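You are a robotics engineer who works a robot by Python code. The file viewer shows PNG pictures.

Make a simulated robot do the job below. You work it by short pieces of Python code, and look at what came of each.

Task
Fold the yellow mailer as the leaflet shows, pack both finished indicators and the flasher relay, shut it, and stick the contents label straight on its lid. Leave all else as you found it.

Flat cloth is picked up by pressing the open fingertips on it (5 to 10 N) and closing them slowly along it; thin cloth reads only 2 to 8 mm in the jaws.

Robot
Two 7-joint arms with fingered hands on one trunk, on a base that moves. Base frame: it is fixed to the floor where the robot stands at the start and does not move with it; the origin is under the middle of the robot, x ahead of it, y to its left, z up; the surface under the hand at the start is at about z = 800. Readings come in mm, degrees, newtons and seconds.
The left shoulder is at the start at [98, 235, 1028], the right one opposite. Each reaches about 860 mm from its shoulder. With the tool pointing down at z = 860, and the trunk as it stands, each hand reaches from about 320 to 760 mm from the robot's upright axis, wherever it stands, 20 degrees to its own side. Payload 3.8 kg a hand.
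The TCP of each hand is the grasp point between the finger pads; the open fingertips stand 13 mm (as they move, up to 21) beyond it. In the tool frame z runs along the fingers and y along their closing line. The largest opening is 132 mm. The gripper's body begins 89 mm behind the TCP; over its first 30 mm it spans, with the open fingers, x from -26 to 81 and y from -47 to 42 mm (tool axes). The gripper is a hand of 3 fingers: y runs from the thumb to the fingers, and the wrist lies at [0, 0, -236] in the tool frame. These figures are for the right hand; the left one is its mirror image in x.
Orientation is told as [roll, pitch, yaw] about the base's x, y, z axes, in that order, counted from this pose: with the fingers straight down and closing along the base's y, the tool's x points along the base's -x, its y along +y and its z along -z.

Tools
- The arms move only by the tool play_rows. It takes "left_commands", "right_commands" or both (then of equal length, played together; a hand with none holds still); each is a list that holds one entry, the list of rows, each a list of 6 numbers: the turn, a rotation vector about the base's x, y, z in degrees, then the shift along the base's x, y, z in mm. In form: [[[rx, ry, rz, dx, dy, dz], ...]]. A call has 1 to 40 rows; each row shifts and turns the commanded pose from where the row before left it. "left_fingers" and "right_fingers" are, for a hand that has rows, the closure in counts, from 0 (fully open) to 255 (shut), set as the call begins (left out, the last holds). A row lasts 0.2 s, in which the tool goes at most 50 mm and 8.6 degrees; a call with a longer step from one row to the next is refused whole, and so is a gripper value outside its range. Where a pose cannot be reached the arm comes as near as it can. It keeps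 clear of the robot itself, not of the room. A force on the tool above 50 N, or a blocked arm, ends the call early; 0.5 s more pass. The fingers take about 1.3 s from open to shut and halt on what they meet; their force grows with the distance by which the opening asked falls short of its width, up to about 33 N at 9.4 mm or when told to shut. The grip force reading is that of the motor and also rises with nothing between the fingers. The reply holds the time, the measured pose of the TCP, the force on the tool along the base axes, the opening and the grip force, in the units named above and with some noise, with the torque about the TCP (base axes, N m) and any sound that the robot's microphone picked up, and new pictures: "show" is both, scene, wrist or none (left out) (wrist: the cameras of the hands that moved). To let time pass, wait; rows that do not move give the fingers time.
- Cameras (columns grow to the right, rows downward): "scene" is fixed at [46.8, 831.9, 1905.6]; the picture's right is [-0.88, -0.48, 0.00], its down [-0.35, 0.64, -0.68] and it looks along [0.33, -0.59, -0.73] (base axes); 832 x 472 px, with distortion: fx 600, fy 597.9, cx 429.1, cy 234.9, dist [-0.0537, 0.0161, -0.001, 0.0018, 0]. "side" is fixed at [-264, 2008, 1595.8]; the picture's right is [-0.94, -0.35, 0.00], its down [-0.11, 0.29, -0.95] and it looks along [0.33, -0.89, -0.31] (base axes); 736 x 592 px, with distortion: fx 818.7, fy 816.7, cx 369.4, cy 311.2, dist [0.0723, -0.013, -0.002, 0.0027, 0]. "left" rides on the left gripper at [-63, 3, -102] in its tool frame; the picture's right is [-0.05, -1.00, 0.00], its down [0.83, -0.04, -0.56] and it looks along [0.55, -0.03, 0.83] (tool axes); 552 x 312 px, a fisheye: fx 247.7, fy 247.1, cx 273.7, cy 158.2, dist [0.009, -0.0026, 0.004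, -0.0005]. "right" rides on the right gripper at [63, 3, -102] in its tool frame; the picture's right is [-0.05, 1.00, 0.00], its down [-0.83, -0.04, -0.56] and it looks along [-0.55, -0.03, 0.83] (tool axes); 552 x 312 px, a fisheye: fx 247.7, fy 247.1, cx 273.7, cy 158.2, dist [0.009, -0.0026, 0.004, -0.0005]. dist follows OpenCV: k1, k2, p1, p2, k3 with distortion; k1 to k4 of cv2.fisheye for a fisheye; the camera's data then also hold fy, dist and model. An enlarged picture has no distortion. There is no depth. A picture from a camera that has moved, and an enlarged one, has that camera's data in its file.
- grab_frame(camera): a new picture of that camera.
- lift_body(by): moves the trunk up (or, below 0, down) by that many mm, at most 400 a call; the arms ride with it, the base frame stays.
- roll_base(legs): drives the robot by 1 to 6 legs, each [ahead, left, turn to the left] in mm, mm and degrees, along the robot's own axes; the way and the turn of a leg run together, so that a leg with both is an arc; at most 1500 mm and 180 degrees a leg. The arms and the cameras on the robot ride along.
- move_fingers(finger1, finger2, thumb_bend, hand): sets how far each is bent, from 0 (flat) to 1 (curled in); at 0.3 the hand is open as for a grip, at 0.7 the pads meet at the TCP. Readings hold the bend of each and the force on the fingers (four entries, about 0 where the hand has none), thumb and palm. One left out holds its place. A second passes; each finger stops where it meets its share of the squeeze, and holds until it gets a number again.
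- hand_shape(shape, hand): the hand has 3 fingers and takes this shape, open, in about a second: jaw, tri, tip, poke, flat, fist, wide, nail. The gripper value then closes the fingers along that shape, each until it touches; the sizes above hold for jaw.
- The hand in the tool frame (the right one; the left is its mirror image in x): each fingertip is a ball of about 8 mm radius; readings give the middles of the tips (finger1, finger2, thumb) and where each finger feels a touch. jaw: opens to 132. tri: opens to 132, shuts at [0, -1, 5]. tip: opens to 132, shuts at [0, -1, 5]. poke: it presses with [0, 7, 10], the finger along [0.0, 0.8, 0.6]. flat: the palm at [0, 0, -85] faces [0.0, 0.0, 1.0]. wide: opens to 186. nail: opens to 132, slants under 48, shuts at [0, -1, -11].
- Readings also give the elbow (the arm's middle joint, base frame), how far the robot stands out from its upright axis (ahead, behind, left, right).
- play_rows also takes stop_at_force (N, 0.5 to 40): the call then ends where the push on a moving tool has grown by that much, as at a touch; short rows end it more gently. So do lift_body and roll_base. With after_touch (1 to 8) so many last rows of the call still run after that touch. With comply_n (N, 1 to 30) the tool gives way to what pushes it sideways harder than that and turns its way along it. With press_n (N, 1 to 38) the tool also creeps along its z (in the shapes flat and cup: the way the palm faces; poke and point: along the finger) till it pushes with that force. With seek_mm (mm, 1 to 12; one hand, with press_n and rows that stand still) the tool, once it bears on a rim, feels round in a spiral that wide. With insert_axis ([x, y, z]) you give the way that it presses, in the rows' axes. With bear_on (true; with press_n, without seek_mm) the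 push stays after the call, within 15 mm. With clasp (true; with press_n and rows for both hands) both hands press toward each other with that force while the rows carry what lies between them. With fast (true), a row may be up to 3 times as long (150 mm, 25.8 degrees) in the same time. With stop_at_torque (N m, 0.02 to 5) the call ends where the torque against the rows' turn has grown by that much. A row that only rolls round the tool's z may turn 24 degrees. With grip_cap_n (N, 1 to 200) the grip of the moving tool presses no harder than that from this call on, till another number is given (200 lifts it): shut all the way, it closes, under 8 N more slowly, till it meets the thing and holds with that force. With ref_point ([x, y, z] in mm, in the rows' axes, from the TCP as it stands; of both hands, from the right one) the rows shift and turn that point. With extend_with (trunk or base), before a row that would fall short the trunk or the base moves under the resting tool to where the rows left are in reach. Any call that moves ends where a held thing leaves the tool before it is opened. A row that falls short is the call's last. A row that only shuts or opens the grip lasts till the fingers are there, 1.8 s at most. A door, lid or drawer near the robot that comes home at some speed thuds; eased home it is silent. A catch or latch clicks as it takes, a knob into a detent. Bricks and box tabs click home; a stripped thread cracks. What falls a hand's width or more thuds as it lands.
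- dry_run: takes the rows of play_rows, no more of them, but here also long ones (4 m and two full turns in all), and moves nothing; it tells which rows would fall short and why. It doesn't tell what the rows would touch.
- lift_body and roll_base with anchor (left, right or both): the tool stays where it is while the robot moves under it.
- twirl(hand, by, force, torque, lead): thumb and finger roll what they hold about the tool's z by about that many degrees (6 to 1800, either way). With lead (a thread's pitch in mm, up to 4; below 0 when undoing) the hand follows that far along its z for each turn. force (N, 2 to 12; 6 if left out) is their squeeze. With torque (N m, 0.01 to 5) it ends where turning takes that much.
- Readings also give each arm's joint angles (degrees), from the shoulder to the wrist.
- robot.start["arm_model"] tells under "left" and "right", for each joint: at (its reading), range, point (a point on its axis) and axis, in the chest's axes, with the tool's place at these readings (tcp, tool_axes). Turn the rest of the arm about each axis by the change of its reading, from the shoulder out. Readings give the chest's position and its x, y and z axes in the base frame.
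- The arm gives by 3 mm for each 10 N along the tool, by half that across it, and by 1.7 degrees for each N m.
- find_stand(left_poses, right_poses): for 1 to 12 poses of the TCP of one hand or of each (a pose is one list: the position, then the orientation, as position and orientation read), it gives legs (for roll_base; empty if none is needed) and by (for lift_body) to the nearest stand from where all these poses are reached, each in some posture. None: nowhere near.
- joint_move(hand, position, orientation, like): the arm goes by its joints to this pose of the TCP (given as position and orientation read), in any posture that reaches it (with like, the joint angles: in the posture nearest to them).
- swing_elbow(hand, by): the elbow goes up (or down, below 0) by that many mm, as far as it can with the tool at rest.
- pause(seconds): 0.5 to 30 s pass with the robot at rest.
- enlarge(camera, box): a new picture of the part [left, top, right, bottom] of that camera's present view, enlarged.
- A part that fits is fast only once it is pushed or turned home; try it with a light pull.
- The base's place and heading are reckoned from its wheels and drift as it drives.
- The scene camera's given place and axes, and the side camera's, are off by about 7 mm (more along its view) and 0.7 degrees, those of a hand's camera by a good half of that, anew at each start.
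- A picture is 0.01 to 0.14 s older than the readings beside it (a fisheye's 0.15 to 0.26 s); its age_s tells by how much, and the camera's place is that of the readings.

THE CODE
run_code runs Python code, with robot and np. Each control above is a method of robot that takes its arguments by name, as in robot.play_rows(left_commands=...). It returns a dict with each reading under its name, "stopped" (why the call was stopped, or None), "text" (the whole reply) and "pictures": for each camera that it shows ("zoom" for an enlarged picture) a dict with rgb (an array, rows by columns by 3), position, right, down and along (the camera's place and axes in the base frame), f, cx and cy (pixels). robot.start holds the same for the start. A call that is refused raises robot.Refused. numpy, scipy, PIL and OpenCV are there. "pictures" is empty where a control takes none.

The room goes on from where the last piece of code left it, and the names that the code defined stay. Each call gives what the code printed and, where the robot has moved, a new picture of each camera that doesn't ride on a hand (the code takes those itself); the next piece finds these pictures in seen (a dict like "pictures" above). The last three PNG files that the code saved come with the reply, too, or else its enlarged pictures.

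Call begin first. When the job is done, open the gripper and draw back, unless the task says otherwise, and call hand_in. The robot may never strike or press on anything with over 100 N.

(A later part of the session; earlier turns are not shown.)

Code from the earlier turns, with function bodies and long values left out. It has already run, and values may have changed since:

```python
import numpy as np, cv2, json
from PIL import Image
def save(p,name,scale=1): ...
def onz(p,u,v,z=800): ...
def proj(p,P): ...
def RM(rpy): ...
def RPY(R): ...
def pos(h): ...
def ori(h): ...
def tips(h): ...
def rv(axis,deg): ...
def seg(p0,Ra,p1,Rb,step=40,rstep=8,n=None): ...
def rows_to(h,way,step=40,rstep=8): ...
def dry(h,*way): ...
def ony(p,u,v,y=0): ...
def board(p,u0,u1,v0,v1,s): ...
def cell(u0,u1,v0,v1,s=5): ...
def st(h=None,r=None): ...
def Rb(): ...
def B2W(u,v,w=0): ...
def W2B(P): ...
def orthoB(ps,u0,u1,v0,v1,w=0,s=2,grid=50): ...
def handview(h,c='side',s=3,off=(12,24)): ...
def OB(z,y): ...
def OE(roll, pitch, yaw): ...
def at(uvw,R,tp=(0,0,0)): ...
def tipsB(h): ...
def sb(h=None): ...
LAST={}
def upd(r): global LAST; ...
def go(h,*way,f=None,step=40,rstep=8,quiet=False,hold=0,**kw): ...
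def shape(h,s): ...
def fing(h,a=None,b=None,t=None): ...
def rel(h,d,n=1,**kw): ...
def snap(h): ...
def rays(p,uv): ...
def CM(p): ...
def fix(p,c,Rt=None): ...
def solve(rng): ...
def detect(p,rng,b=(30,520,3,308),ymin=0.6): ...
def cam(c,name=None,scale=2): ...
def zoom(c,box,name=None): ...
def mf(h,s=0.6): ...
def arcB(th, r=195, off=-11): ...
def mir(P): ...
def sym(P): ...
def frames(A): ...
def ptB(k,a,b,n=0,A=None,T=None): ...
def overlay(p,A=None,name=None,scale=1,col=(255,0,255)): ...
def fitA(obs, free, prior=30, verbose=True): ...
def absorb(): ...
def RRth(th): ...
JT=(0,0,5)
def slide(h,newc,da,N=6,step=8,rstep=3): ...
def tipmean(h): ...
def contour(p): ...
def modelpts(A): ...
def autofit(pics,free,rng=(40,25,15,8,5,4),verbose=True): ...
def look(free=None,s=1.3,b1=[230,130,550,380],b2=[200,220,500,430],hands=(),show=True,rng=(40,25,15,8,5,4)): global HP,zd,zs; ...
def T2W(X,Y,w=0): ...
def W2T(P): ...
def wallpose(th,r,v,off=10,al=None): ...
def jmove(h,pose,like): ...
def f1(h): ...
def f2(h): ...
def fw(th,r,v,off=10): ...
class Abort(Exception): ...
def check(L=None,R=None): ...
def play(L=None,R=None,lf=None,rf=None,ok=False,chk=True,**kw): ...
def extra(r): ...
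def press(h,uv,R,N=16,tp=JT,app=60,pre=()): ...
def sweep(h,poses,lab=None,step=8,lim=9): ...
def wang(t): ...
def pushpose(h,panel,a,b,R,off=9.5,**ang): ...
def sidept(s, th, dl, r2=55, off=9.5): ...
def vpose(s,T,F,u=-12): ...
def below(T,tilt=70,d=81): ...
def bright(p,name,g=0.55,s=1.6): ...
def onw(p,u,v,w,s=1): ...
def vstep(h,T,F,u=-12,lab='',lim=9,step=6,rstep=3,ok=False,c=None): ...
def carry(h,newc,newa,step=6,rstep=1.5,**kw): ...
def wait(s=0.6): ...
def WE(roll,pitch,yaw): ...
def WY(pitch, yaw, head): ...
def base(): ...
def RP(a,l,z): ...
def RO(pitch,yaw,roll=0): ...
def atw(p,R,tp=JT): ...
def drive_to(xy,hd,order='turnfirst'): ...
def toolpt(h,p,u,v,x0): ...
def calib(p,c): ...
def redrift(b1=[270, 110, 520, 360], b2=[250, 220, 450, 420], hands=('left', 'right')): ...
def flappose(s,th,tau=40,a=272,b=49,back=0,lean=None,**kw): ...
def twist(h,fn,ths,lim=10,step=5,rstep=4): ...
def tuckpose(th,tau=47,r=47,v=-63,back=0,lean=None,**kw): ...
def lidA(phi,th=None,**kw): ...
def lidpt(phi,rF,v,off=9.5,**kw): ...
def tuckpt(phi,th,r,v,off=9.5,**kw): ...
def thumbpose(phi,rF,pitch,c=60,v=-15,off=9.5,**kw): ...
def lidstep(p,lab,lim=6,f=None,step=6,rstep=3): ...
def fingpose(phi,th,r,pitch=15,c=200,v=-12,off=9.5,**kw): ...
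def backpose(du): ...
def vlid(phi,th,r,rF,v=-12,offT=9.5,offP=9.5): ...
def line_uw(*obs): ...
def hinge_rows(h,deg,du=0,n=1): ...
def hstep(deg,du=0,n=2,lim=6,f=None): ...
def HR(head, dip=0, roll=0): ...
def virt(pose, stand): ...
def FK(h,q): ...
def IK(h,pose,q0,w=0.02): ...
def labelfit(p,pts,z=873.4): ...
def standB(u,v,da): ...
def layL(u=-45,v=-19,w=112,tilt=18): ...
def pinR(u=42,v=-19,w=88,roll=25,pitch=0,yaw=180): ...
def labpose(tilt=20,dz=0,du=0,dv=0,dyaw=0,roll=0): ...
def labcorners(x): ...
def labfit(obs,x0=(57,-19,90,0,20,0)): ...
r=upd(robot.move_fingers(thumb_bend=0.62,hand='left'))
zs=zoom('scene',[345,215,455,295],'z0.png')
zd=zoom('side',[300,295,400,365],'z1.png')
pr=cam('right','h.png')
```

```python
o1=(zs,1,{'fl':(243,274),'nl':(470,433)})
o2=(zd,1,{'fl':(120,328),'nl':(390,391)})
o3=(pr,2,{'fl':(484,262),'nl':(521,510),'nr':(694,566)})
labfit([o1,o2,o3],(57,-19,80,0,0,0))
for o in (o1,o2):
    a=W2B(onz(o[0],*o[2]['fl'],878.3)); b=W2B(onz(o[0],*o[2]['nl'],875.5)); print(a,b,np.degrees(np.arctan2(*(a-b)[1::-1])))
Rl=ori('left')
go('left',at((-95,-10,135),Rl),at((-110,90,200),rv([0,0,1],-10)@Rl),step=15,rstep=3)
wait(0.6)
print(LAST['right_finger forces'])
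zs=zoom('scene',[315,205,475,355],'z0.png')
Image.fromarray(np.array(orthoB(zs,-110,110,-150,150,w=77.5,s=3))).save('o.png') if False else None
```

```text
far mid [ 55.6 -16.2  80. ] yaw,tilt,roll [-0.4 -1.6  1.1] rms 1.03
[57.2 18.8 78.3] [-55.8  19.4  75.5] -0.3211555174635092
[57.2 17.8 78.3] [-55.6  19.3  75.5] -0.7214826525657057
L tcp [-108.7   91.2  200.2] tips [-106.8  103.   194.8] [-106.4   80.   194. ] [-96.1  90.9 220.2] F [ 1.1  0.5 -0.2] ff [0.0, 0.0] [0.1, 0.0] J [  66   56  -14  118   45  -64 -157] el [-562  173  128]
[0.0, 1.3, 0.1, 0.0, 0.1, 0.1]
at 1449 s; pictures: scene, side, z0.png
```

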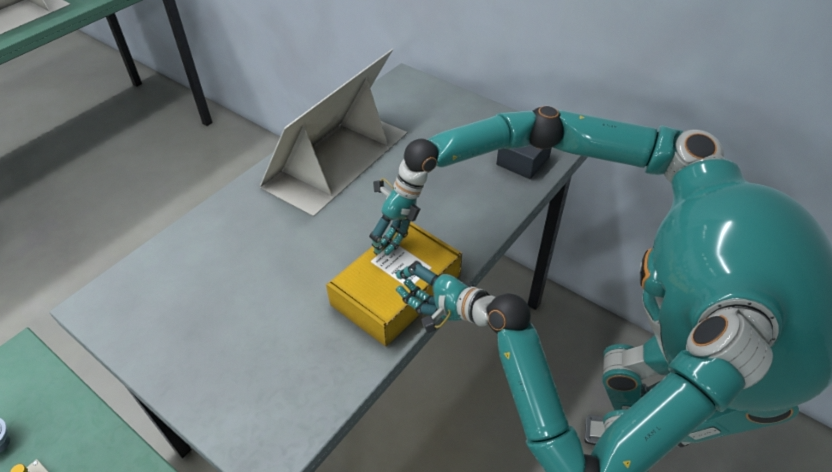

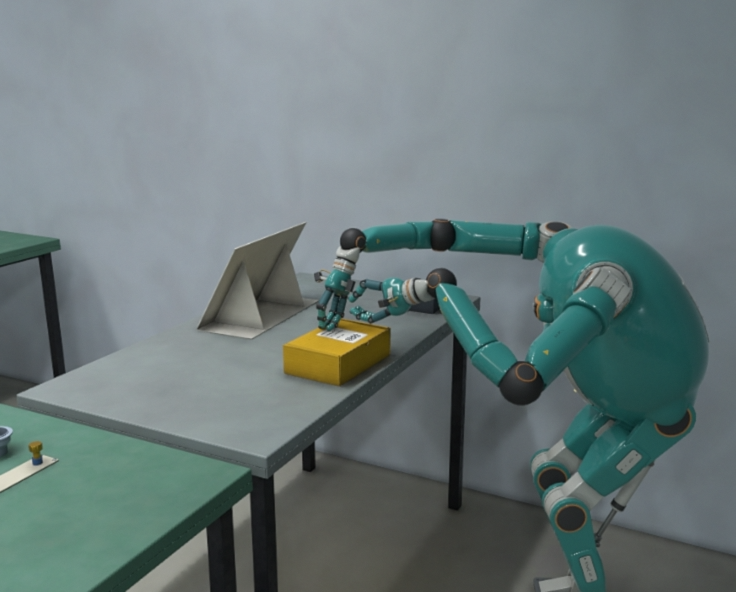

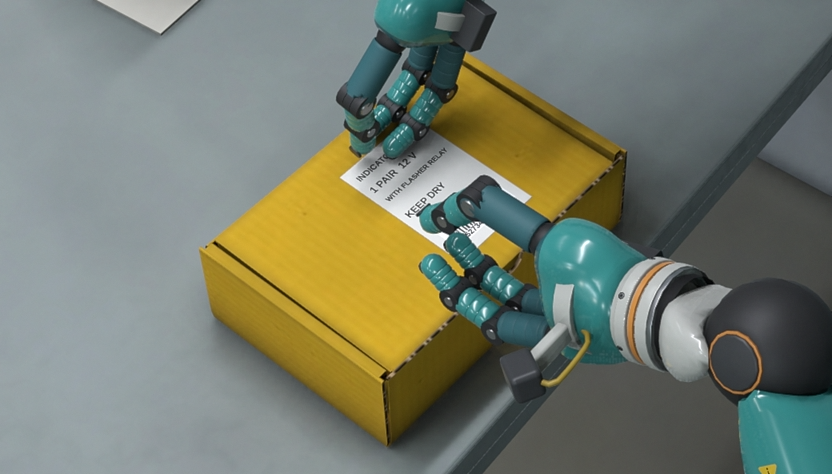

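```python
Rl=ori('left')
go('left',at((-130,240,230),rv([0,0,1],-10)@Rl),step=25,rstep=3)
print(LAST['left_elbow'])
FM=(0,10.4,5.4)   # midway between the two fingertips
Rp=OE(25,-1,180)
def lidpress(u,v,N=7,hold=6,R=None):
    R=Rp if R is None else R
    wl=78.5+u*0.025
    go('right',at((u,v,wl+22),R,FM),step=12,rstep=3,quiet=True)
    go('right',at((u,v,wl+6),R,FM),step=2,quiet=True,stop_at_force=1.5,ok=True)
    r=rel('right',(0,0,0),hold,press_n=N,insert_axis=[0,0,-1],quiet=True,ok=True)
    F=np.array(LAST.get('right_mean force',LAST['right_wrist_force']))@Rb()
    print((u,v),'tips',[W2B(t).round(0).tolist() for t in tips('right')[:2]],'F',F.round(1),np.round(LAST['right_wrist_force'],1),LAST['right_finger forces'][:5])
    rel('right',(0,0,12),3,quiet=True)
rel('right',(0,0,14),4)
lidpress(0,-19,7,10)
wait(0.6)
zs=zoom('scene',[315,205,475,355],'z0.png'); zd=zoom('side',[275,295,405,390],'z1.png')
```

```text
L tcp [-130.8  237.5  230.3] tips [-126.8  248.8  225. ] [-130.4  226.1  224. ] [-118.5  235.   250.4] F [-0.6 -0.4  0.3] ff [0.0, 0.1] [0.0, 0.1] J [ 147   88 -133   90   11   18  -87] el [-622  177  403]
[-61.3, 408.2, 1203.3]
R tcp [ 54.4 -11.5 110.4] tips [ 67.2 -19.2 101.6] [ 42.9 -17.2  98.8] [ 55.3   1.1 112.1] F [ 0.4 -0.   0.1] ff [0.0, 0.0] [0.0, 0.0] J [117  36 -72  50 -85  67 -20] el [-104 -384  295]
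   >> stopped in row 9 (right hand): the force on the tool changed by as much as was asked; the commanded pose now lies on the row's line, as far along as the tool got
(0, -19) tips [[13.0, -19.0, 85.0], [-10.0, -19.0, 85.0]] F [ 0.1 -1.2  5.9] [-0.7  0.6  8.5] [5.7, 2.7, 0.1, 0.1, 0.0]
at 1462 s; pictures: scene, side, z0.png, z1.png
```

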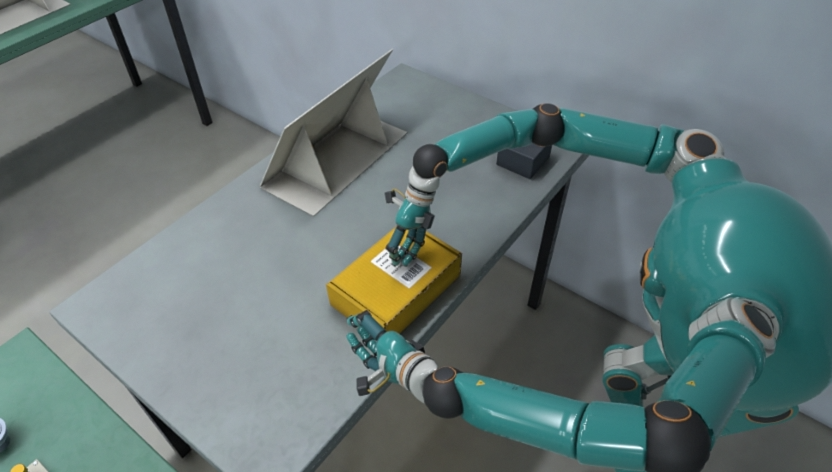

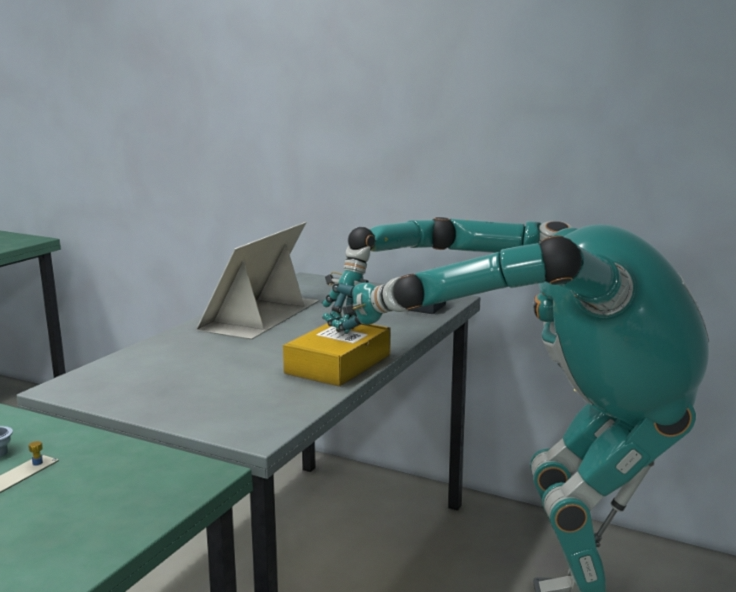

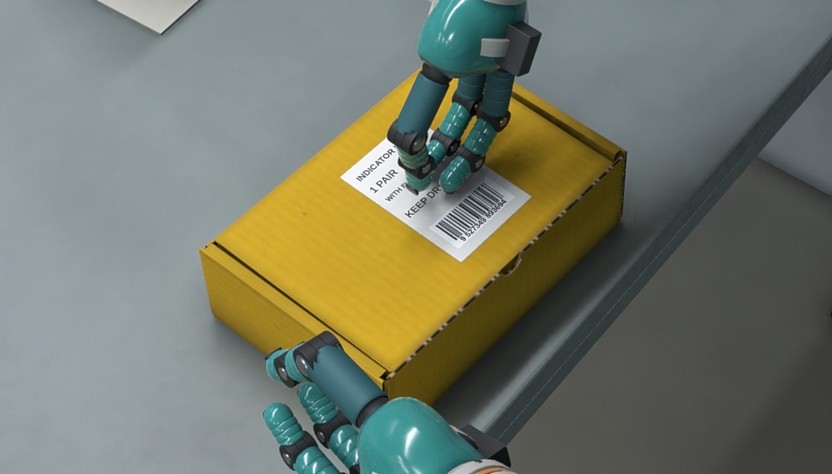

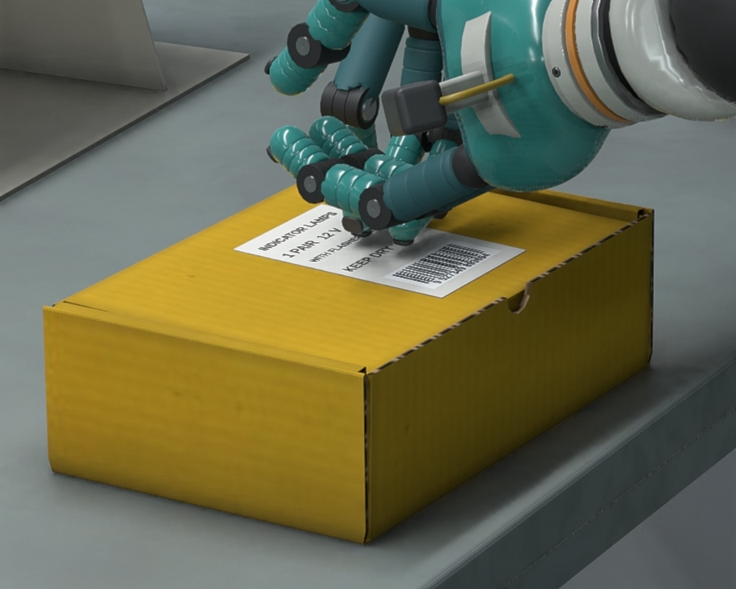

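```python
for u,v in [(-35,-19),(-35,8),(0,8),(35,8),(35,-19),(35,-46),(0,-46),(-35,-46)]:
    lidpress(u,v,7,8)
go('right',at((10,-60,130),Rp,FM),step=15)
wait(0.6)
zs=zoom('scene',[315,205,475,355],'z0.png'); zd=zoom('side',[275,295,405,390],'z1.png'); pr=cam('right','h.png')
```

```text
>> stopped in row 9 (right hand): the force on the tool changed by as much as was asked; the commanded pose now lies on the row's line, as far along as the tool got
(-35, -19) tips [[-23.0, -17.0, 86.0], [-47.0, -19.0, 85.0]] F [-0.1 -1.3  5.6] [0.  0.  7.3] [5.2, 2.0, 0.0, 0.0, 0.0]
   >> stopped in row 9 (right hand): the force on the tool changed by as much as was asked; the commanded pose now lies on the row's line, as far along as the tool got
(-35, 8) tips [[-21.0, 8.0, 87.0], [-45.0, 8.0, 86.0]] F [ 0.5 -1.5  6.1] [ 0.3 -1.8  7.7] [3.5, 3.9, 0.0, 0.0, 0.0]
   >> stopped in row 9 (right hand): the force on the tool changed by as much as was asked; the commanded pose now lies on the row's line, as far along as the tool got
(0, 8) tips [[12.0, 8.0, 86.0], [-11.0, 7.0, 86.0]] F [-0.5 -1.1  5.5] [1.3 1.2 6.5] [2.9, 3.9, 0.0, 0.0, 0.0]
   >> stopped in row 8 (right hand): the force on the tool changed by as much as was asked; the commanded pose now lies on the row's line, as far along as the tool got
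(35, 8) tips [[48.0, 9.0, 89.0], [24.0, 9.0, 88.0]] F [-0.1 -0.7  5.8] [0.4 0.1 7.8] [5.0, 2.6, 0.0, 0.0, 0.0]
   >> stopped in row 9 (right hand): the force on the tool changed by as much as was asked; the commanded pose now lies on the row's line, as far along as the tool got
(35, -19) tips [[48.0, -16.0, 88.0], [24.0, -18.0, 86.0]] F [ 0.5 -0.9  5.7] [ 1.3 -0.4  8. ] [3.6, 4.1, 0.0, 0.0, 0.0]
   >> stopped in row 9 (right hand): the force on the tool changed by as much as was asked; the commanded pose now lies on the row's line, as far along as the tool got
(35, -46) tips [[47.0, -47.0, 88.0], [23.0, -47.0, 88.0]] F [-0.  -1.5  5.3] [ 0.5 -0.3  7.2] [2.9, 4.3, 0.0, 0.1, 0.0]
   >> stopped in row 9 (right hand): the force on the tool changed by as much as was asked; the commanded pose now lies on the row's line, as far along as the tool got
(0, -46) tips [[13.0, -46.0, 87.0], [-12.0, -46.0, 86.0]] F [-0.3 -1.7  5.7] [ 0.2 -0.8  7.9] [3.2, 4.5, 0.0, 0.1, 0.1]
   >> stopped in row 9 (right hand): the force on the tool changed by as much as was asked; the commanded pose now lies on the row's line, as far along as the tool got
(-35, -46) tips [[-23.0, -45.0, 86.0], [-47.0, -46.0, 86.0]] F [ 0.1 -1.2  5.9] [ 0.9 -0.9  8.2] [5.7, 1.9, 0.2, 0.0, 0.0]
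R tcp [  8.9 -54.4 139.6] tips [ 21.2 -62.2 129.3] [ -2.6 -61.4 130.1] [  9.5 -41.8 140.8] F [0.5 0.1 0.2] ff [0.0, 0.0] [0.0, 0.0] J [117  45 -69  67 -83  74 -12] el [ -84 -435  307]
at 1518 s; pictures: scene, side, z0.png, z1.png, h.png
```

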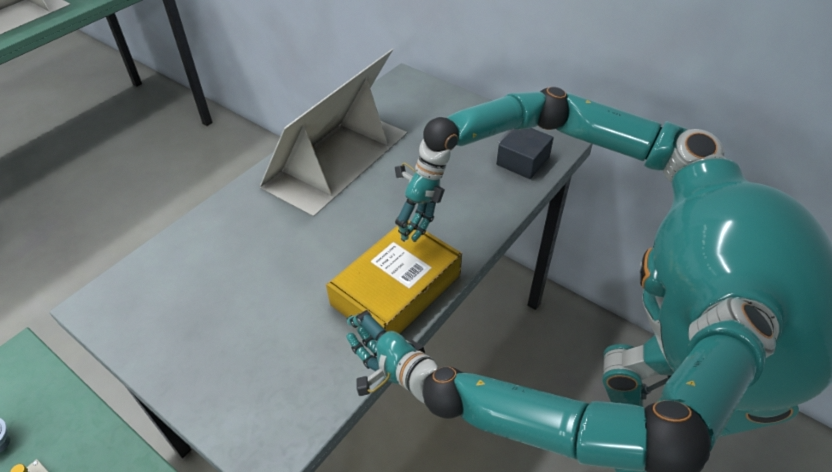

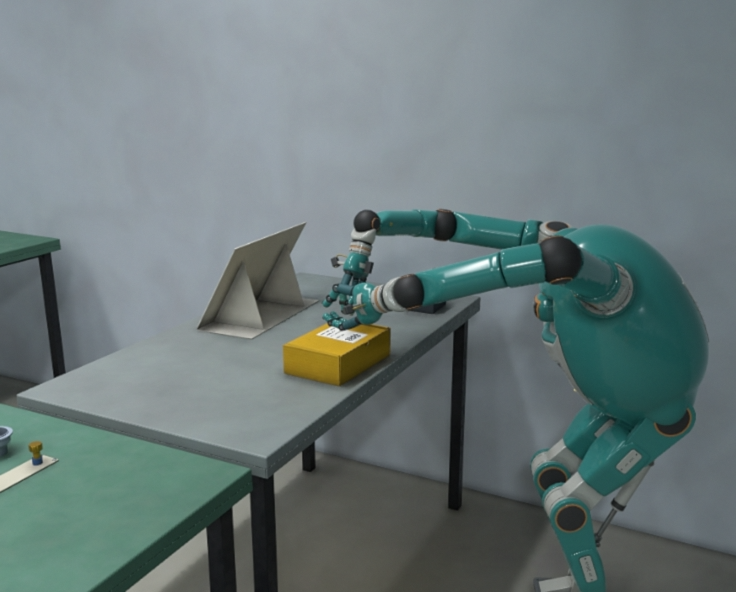

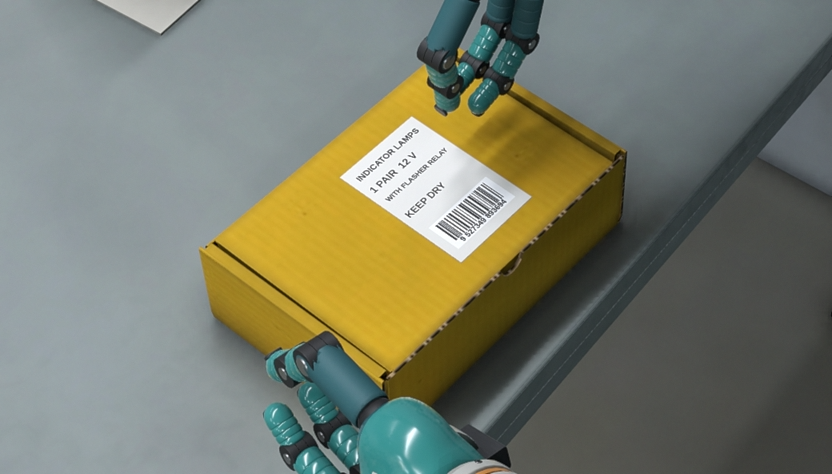

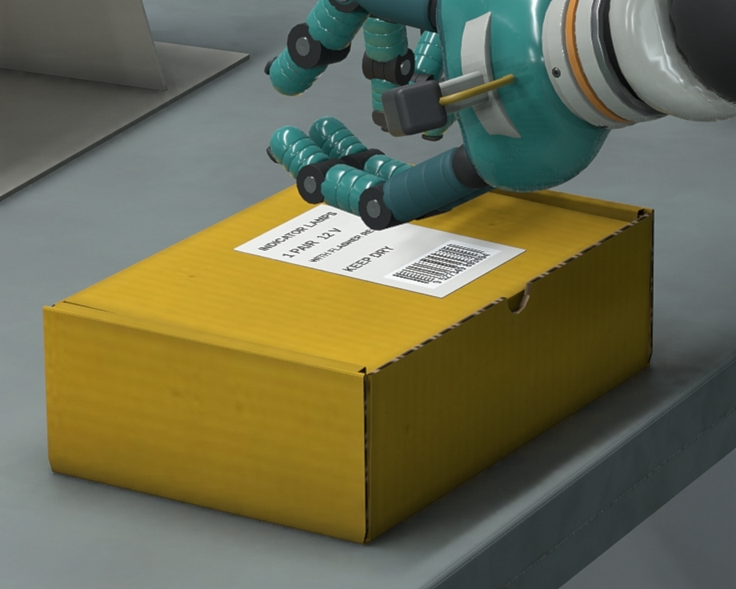

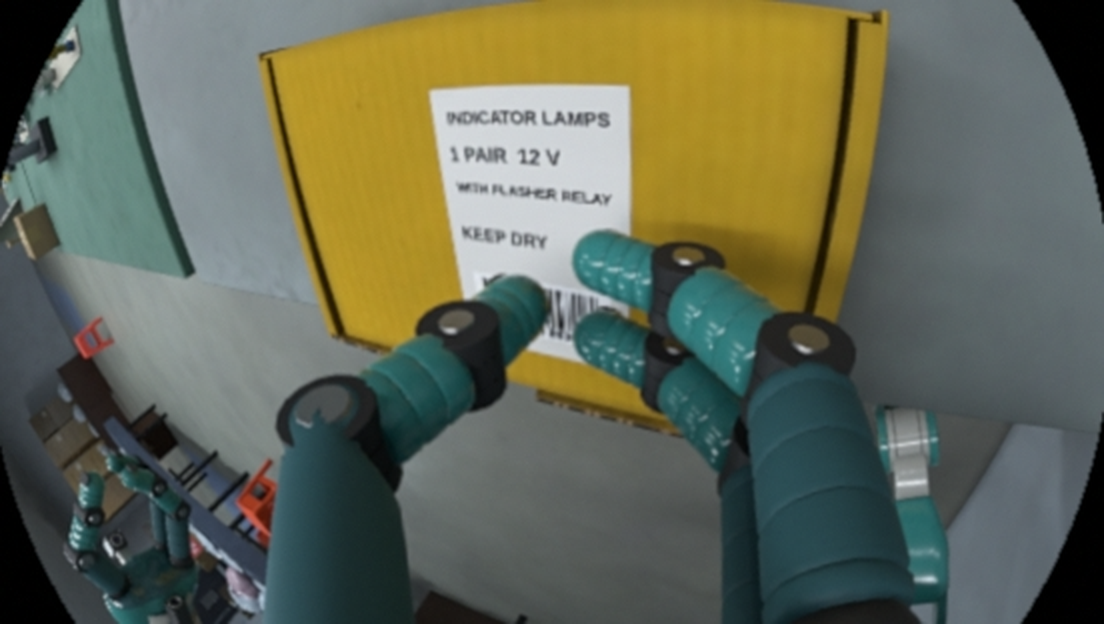

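```python
def labmeas(name=None):
    p=zoom('scene',[315,205,475,355],name)
    im=p['rgb'].astype(int); m=((im[...,2]>150)&(im[...,0]>150)).astype(np.uint8)
    m=cv2.morphologyEx(m,cv2.MORPH_CLOSE,np.ones((7,7),np.uint8))
    n,lab,stt,cen=cv2.connectedComponentsWithStats(m)
    c=proj(p,B2W(0,-19,77))[0]; k=lab[int(c[1]),int(c[0])]
    cs,_=cv2.findContours((lab==k).astype(np.uint8),cv2.RETR_EXTERNAL,cv2.CHAIN_APPROX_NONE); C=max(cs,key=len)[:,0,:]
    P=[]
    for x,y in C:
        q=W2B(onz(p,x,y,877)); q=W2B(onz(p,x,y,876.9+q[0]*0.025)); P.append(q[:2])
    P=np.array(P); out={}
    for nm,sel,ax in [('left',(P[:,1]>10)&(abs(P[:,0])<48),0),('right',(P[:,1]<-48)&(abs(P[:,0])<48),0),('far',(P[:,0]>50)&(abs(P[:,1]+19)<28),1),('near',(P[:,0]<-50)&(abs(P[:,1]+19)<28),1)]:
        a,b=np.polyfit(P[sel,ax],P[sel,1-ax],1); out[nm]=(round(float(P[sel,1-ax].mean()),1),round(float(np.degrees(np.arctan(a))*(1 if ax==0 else -1)),2))
    print(out); return p
labmeas()
go('right',at((-30,-19,100),Rp,FM),step=12,quiet=True)
go('right',at((-30,-19,84),Rp,FM),step=2,quiet=True,stop_at_force=1.5,ok=True)
rel('right',(0,0,0),5,press_n=5,insert_axis=[0,0,-1],quiet=True,ok=True)
for k in range(3):
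    rel('right',(20,0,0),6,press_n=5,insert_axis=[0,0,-1],ok=True)
rel('right',(0,0,12),3,quiet=True)
go('right',at((10,-60,130),Rp,FM),step=15); wait(0.6)
zs=labmeas('z0.png')
```

```text
{'left': (19.2, -0.32), 'right': (-56.2, -0.78), 'far': (57.5, -0.28), 'near': (-55.5, 0.01)}
   >> stopped in row 8 (right hand): the force on the tool changed by as much as was asked; the commanded pose now lies on the row's line, as far along as the tool got
R tcp [-10.9 -11.2  95.6] tips [  0.4 -17.8  87.3] [-22.1 -19.6  86.8] [-10.5   1.4  96.8] F [-2.8 -0.   6.9] ff [4.0, 2.2] [0.0, 0.0] J [115  38 -70  62 -86  70 -11] el [ -98 -402  284]
R tcp [  9.2 -11.1  96.8] tips [ 21.5 -18.8  88.2] [ -1.9 -19.5  88. ] [ 9.7  1.5 98. ] F [-3.  -0.8  6.4] ff [4.3, 2.0] [0.1, 0.1] J [115  36 -70  56 -85  70 -16] el [-101 -393  286]
R tcp [ 29.4 -10.8  97.9] tips [ 41.6 -18.5  89.3] [ 17.7 -18.2  87.8] [29.8  1.8 99.1] F [-3.2 -0.9  6.2] ff [3.7, 1.5] [0.0, 0.0] J [116  34 -69  48 -84  71 -22] el [-108 -377  287]
R tcp [  9.4 -53.2 138.9] tips [ 21.7 -60.8 128.8] [ -3.2 -60.9 129.9] [  9.9 -40.6 140. ] F [0.6 0.3 0.2] ff [0.0, 0.1] [0.0, 0.1] J [117  45 -68  66 -84  74 -12] el [ -87 -435  306]
{'left': (19.2, -0.26), 'right': (-56.1, -0.75), 'far': (57.6, -0.14), 'near': (-55.4, -0.01)}
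at 1532 s; pictures: scene, side, z0.png
```

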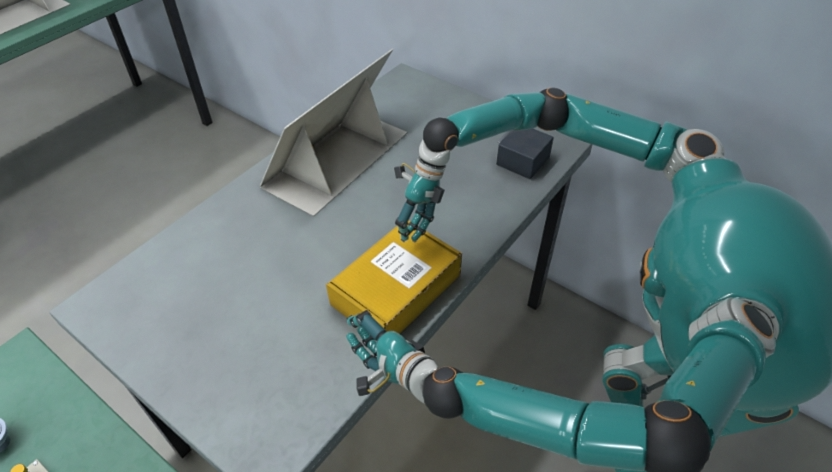

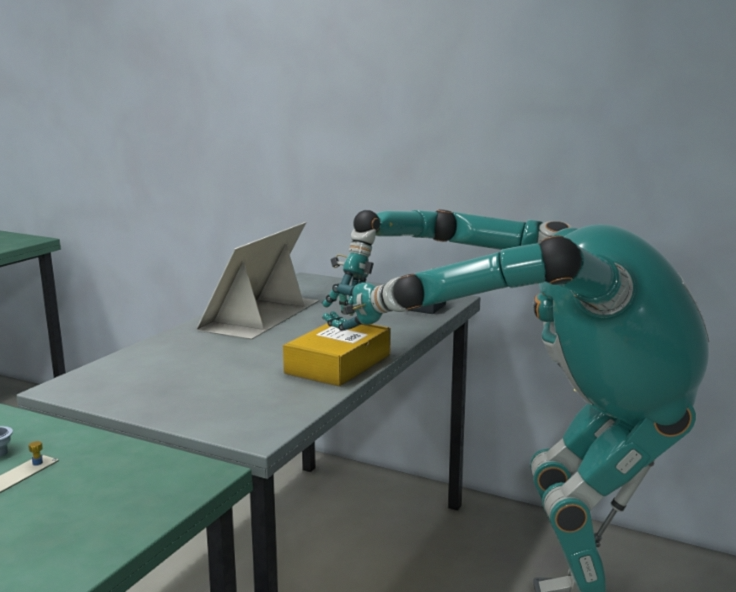

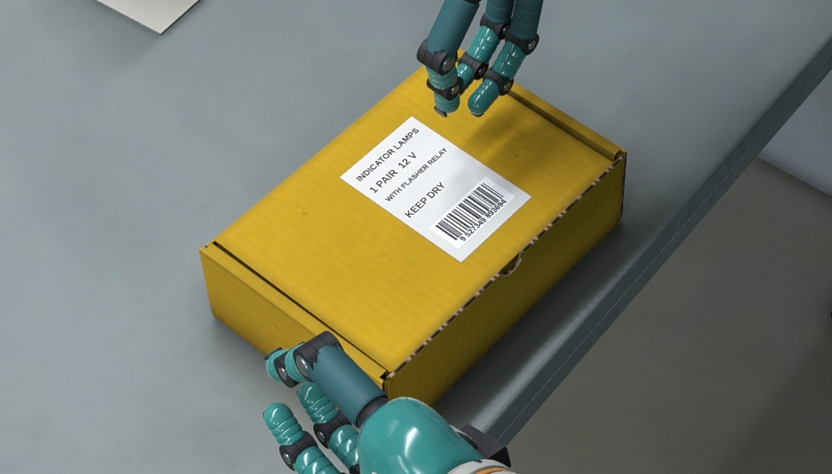

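```python
for u,v,N in [(0,-19,11),(38,-19,10),(-38,-19,9)]:
    lidpress(u,v,N,10)
go('right',at((10,-70,150),Rp,FM),at((0,-190,240),OE(15,0,180),JT),step=25)
rel('right',(0,0,0),2,f=0,ok=True)
Rl=ori('left')
go('left',at((-140,300,260),Rl),step=25)
rel('left',(0,0,0),2,f=0,grip_cap_n=200,ok=True)
wait(3)
zs=labmeas()
look(['lid'],b1=[290,190,480,360],b2=[260,280,410,400],hands=('right',),show=False,rng=(8,5,4))
save(zs,'z0.png'); save(zd,'z1.png')
Image.fromarray(orthoB(zs,-110,110,-150,150,w=77.5,s=3,grid=0)).save('o.png')
```

```text
>> stopped in row 9 (right hand): the force on the tool changed by as much as was asked; the commanded pose now lies on the row's line, as far along as the tool got
(0, -19) tips [[13.0, -18.0, 87.0], [-11.0, -19.0, 86.0]] F [-0.4 -2.5 10. ] [ 0.4 -0.5 12.2] [5.8, 5.8, 0.0, 0.0, 0.0]
   >> stopped in row 9 (right hand): the force on the tool changed by as much as was asked; the commanded pose now lies on the row's line, as far along as the tool got
(38, -19) tips [[50.0, -18.0, 87.0], [27.0, -18.0, 88.0]] F [ 0.3 -1.7  8.9] [ 1.2 -0.1 11.4] [7.9, 3.5, 0.1, 0.0, 0.0]
   >> stopped in row 9 (right hand): the force on the tool changed by as much as was asked; the commanded pose now lies on the row's line, as far along as the tool got
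(-38, -19) tips [[-25.0, -17.0, 86.0], [-49.0, -18.0, 86.0]] F [-0.6 -2.3  8.2] [-0.9 -0.7  9.4] [6.4, 3.0, 0.0, 0.1, 0.0]
R tcp [  -0.4 -190.5  243.6] tips [  11.5 -200.   236.1] [ -12.9 -199.6  236.6] [   0.1 -177.8  242.5] F [ 0.3 -0.  -0.2] ff [0.1, 0.0] [0.1, 0.0] J [124  61 -64  79 -76  95 -10] el [ -83 -517  363]
R tcp [  -0.4 -190.   243.3] tips [  10.5 -260.2  219.3] [ -12.4 -260.4  219.1] [  -0.  -116.5  258.4] F [ 0.   0.  -0.2] ff [0.0, 0.1] [0.0, 0.0] J [124  61 -64  79 -76  95 -10] el [ -84 -519  366]
L tcp [-139.3  300.2  261.3] tips [-135.3  311.5  256. ] [-138.9  288.8  255. ] [-127.   297.7  281.4] F [-0.3  0.4 -0.7] ff [0.1, 0.0] [0.1, 0.0] J [ 141   88 -125   75    1   32  -78] el [-617  182  393]
L tcp [-139.1  300.   261.1] tips [-159.5  321.2  191.9] [-163.2  296.7  189.1] [-107.   290.   330.3] F [0.1 0.  0. ] ff [0.0, 0.0] [0.0, 0.0] J [ 141   88 -125   75    1   32  -78] el [-617  184  393]
{'left': (19.2, -0.31), 'right': (-56.3, -0.31), 'far': (57.6, -0.14), 'near': (-55.5, -0.08)}
{'lid': 90.8} n [(367, 559), (323, 564), (573, 866)] rms 0.91
at 1564 s; pictures: scene, side, z0.png, z1.png, o.png
```

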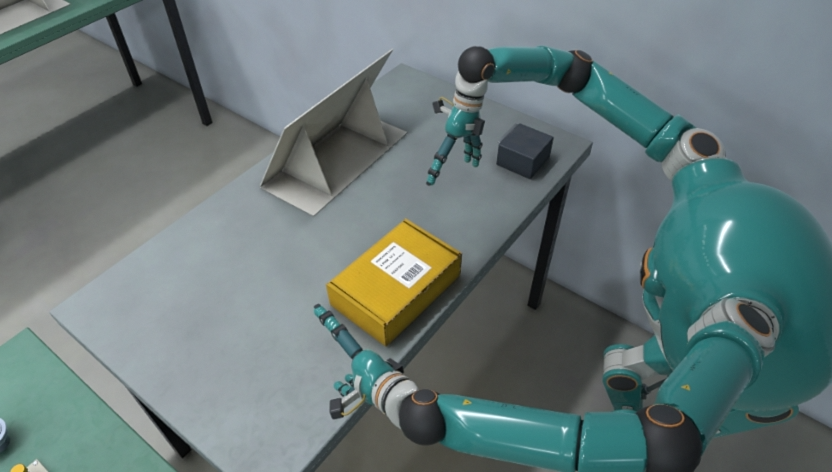

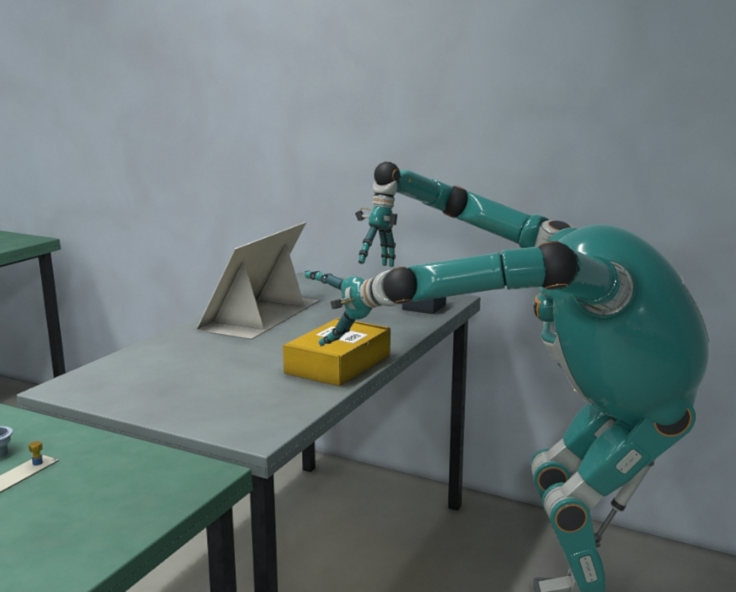

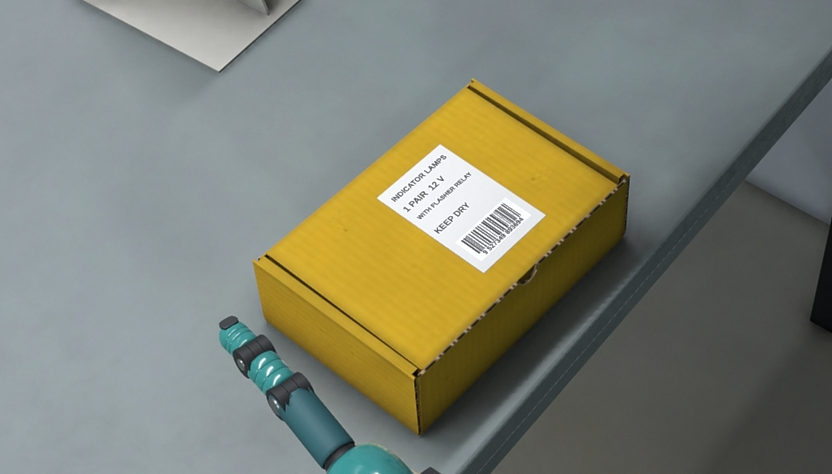

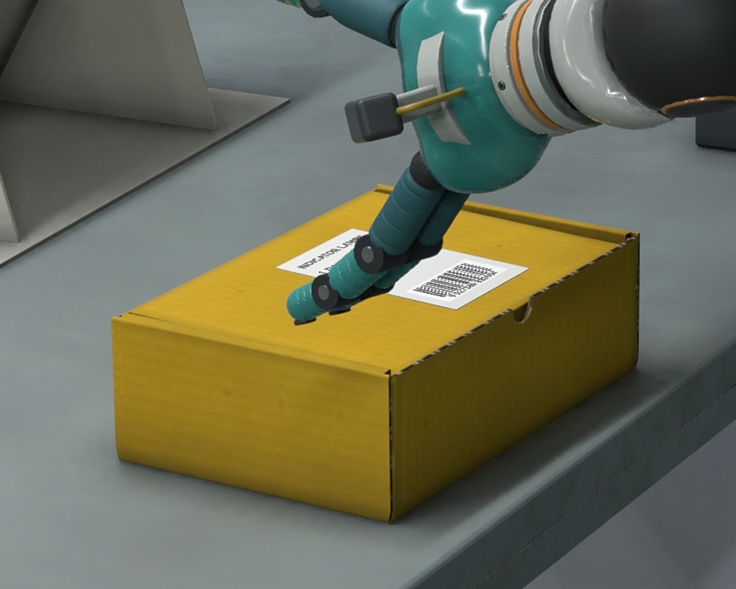

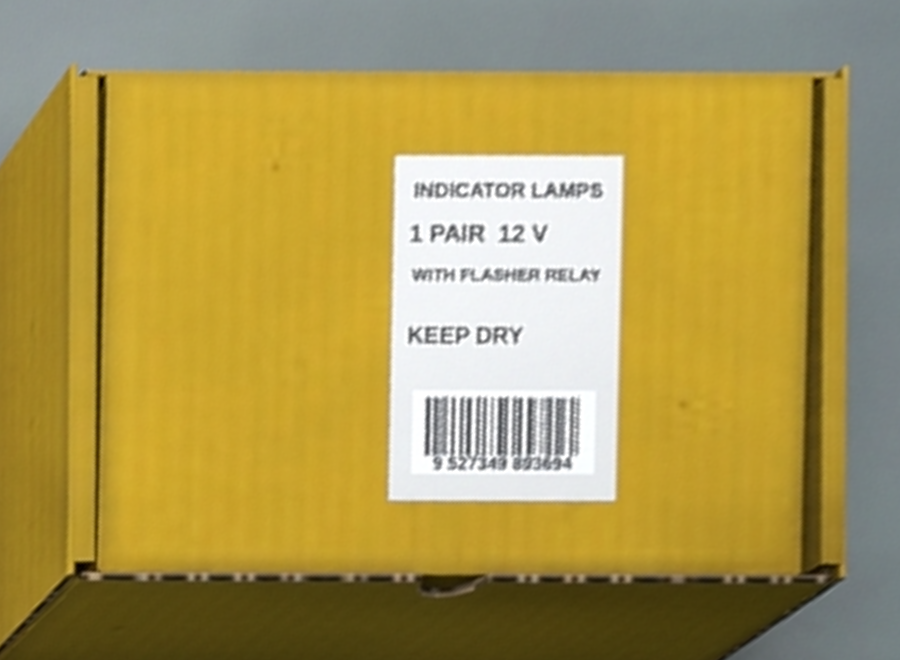

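```python
drive_to((-340,-90),base()[2],order='move')
wait(5)
a=robot.start['pictures']['scene']['rgb']; b=robot.grab_frame(camera='scene')['pictures']['scene']['rgb']
Image.fromarray(np.vstack([a,b])).save('cmp.png')
zoom('side',[260,280,410,400],'z1.png'); zoom('scene',[310,205,480,355],'z0.png')
print([l for l in LAST['text'].split('\n') if 'stops' in l or 'grip_width' in l])
```

```text
[-337.3, -92.6, 18.8] [-799. -367.    0.]
['left_grip_width: 131.5', 'right_grip_width: 131.7', 'stops so far: 2, the hardest at 53 N']
at 1571 s; pictures: scene, side, cmp.png, z1.png, z0.png
```

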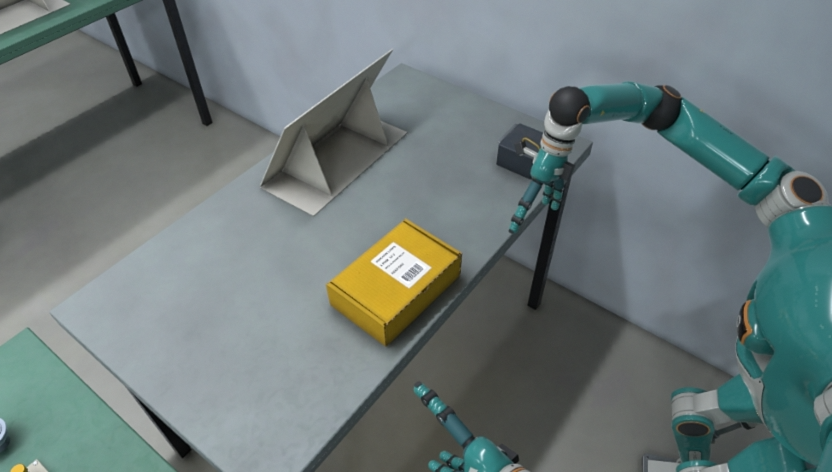

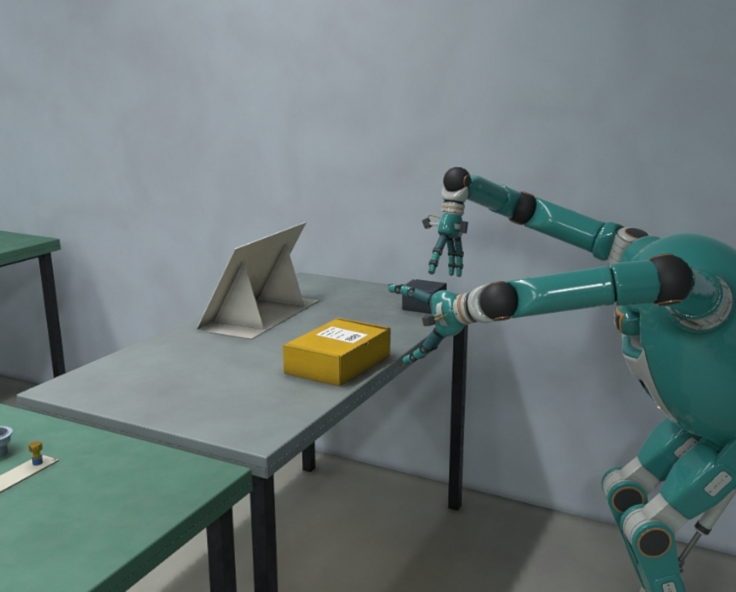

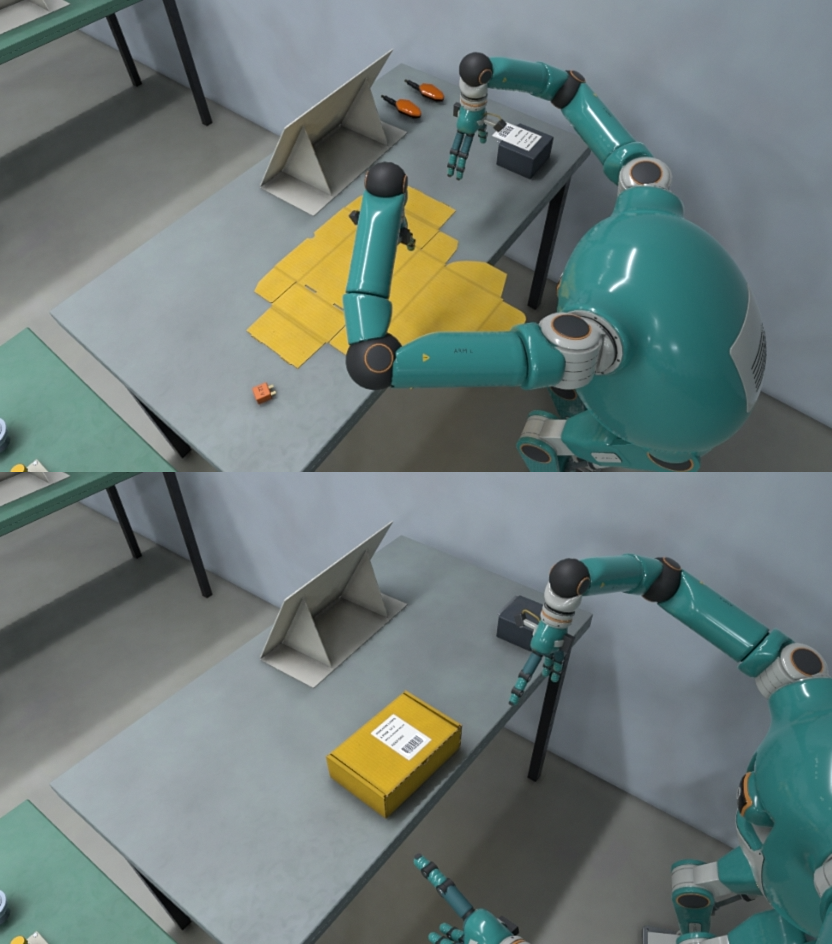

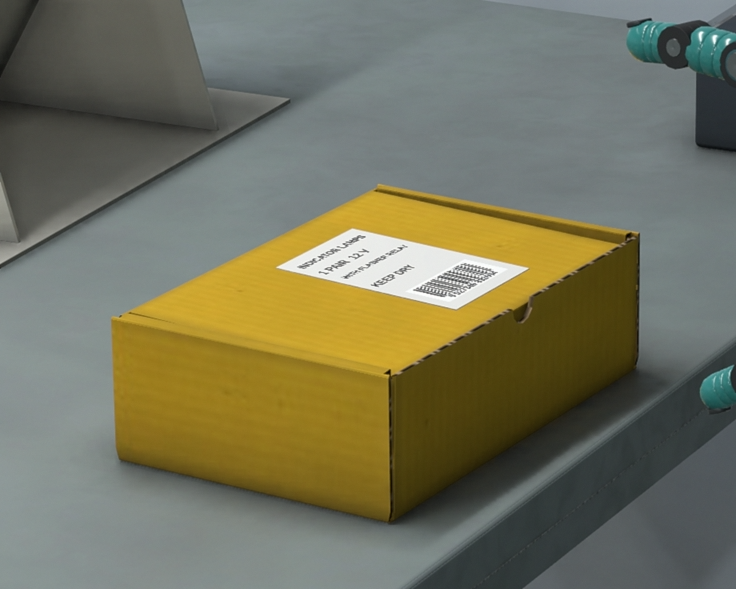

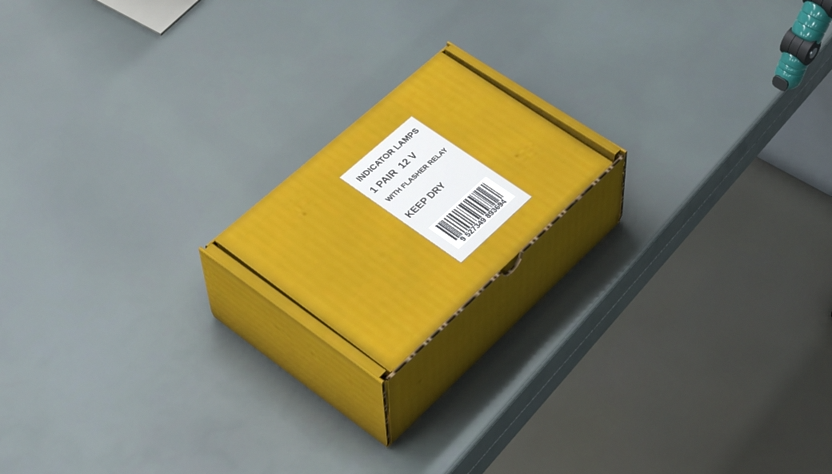

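Request:
hand_in()

```text
Handed in.
```

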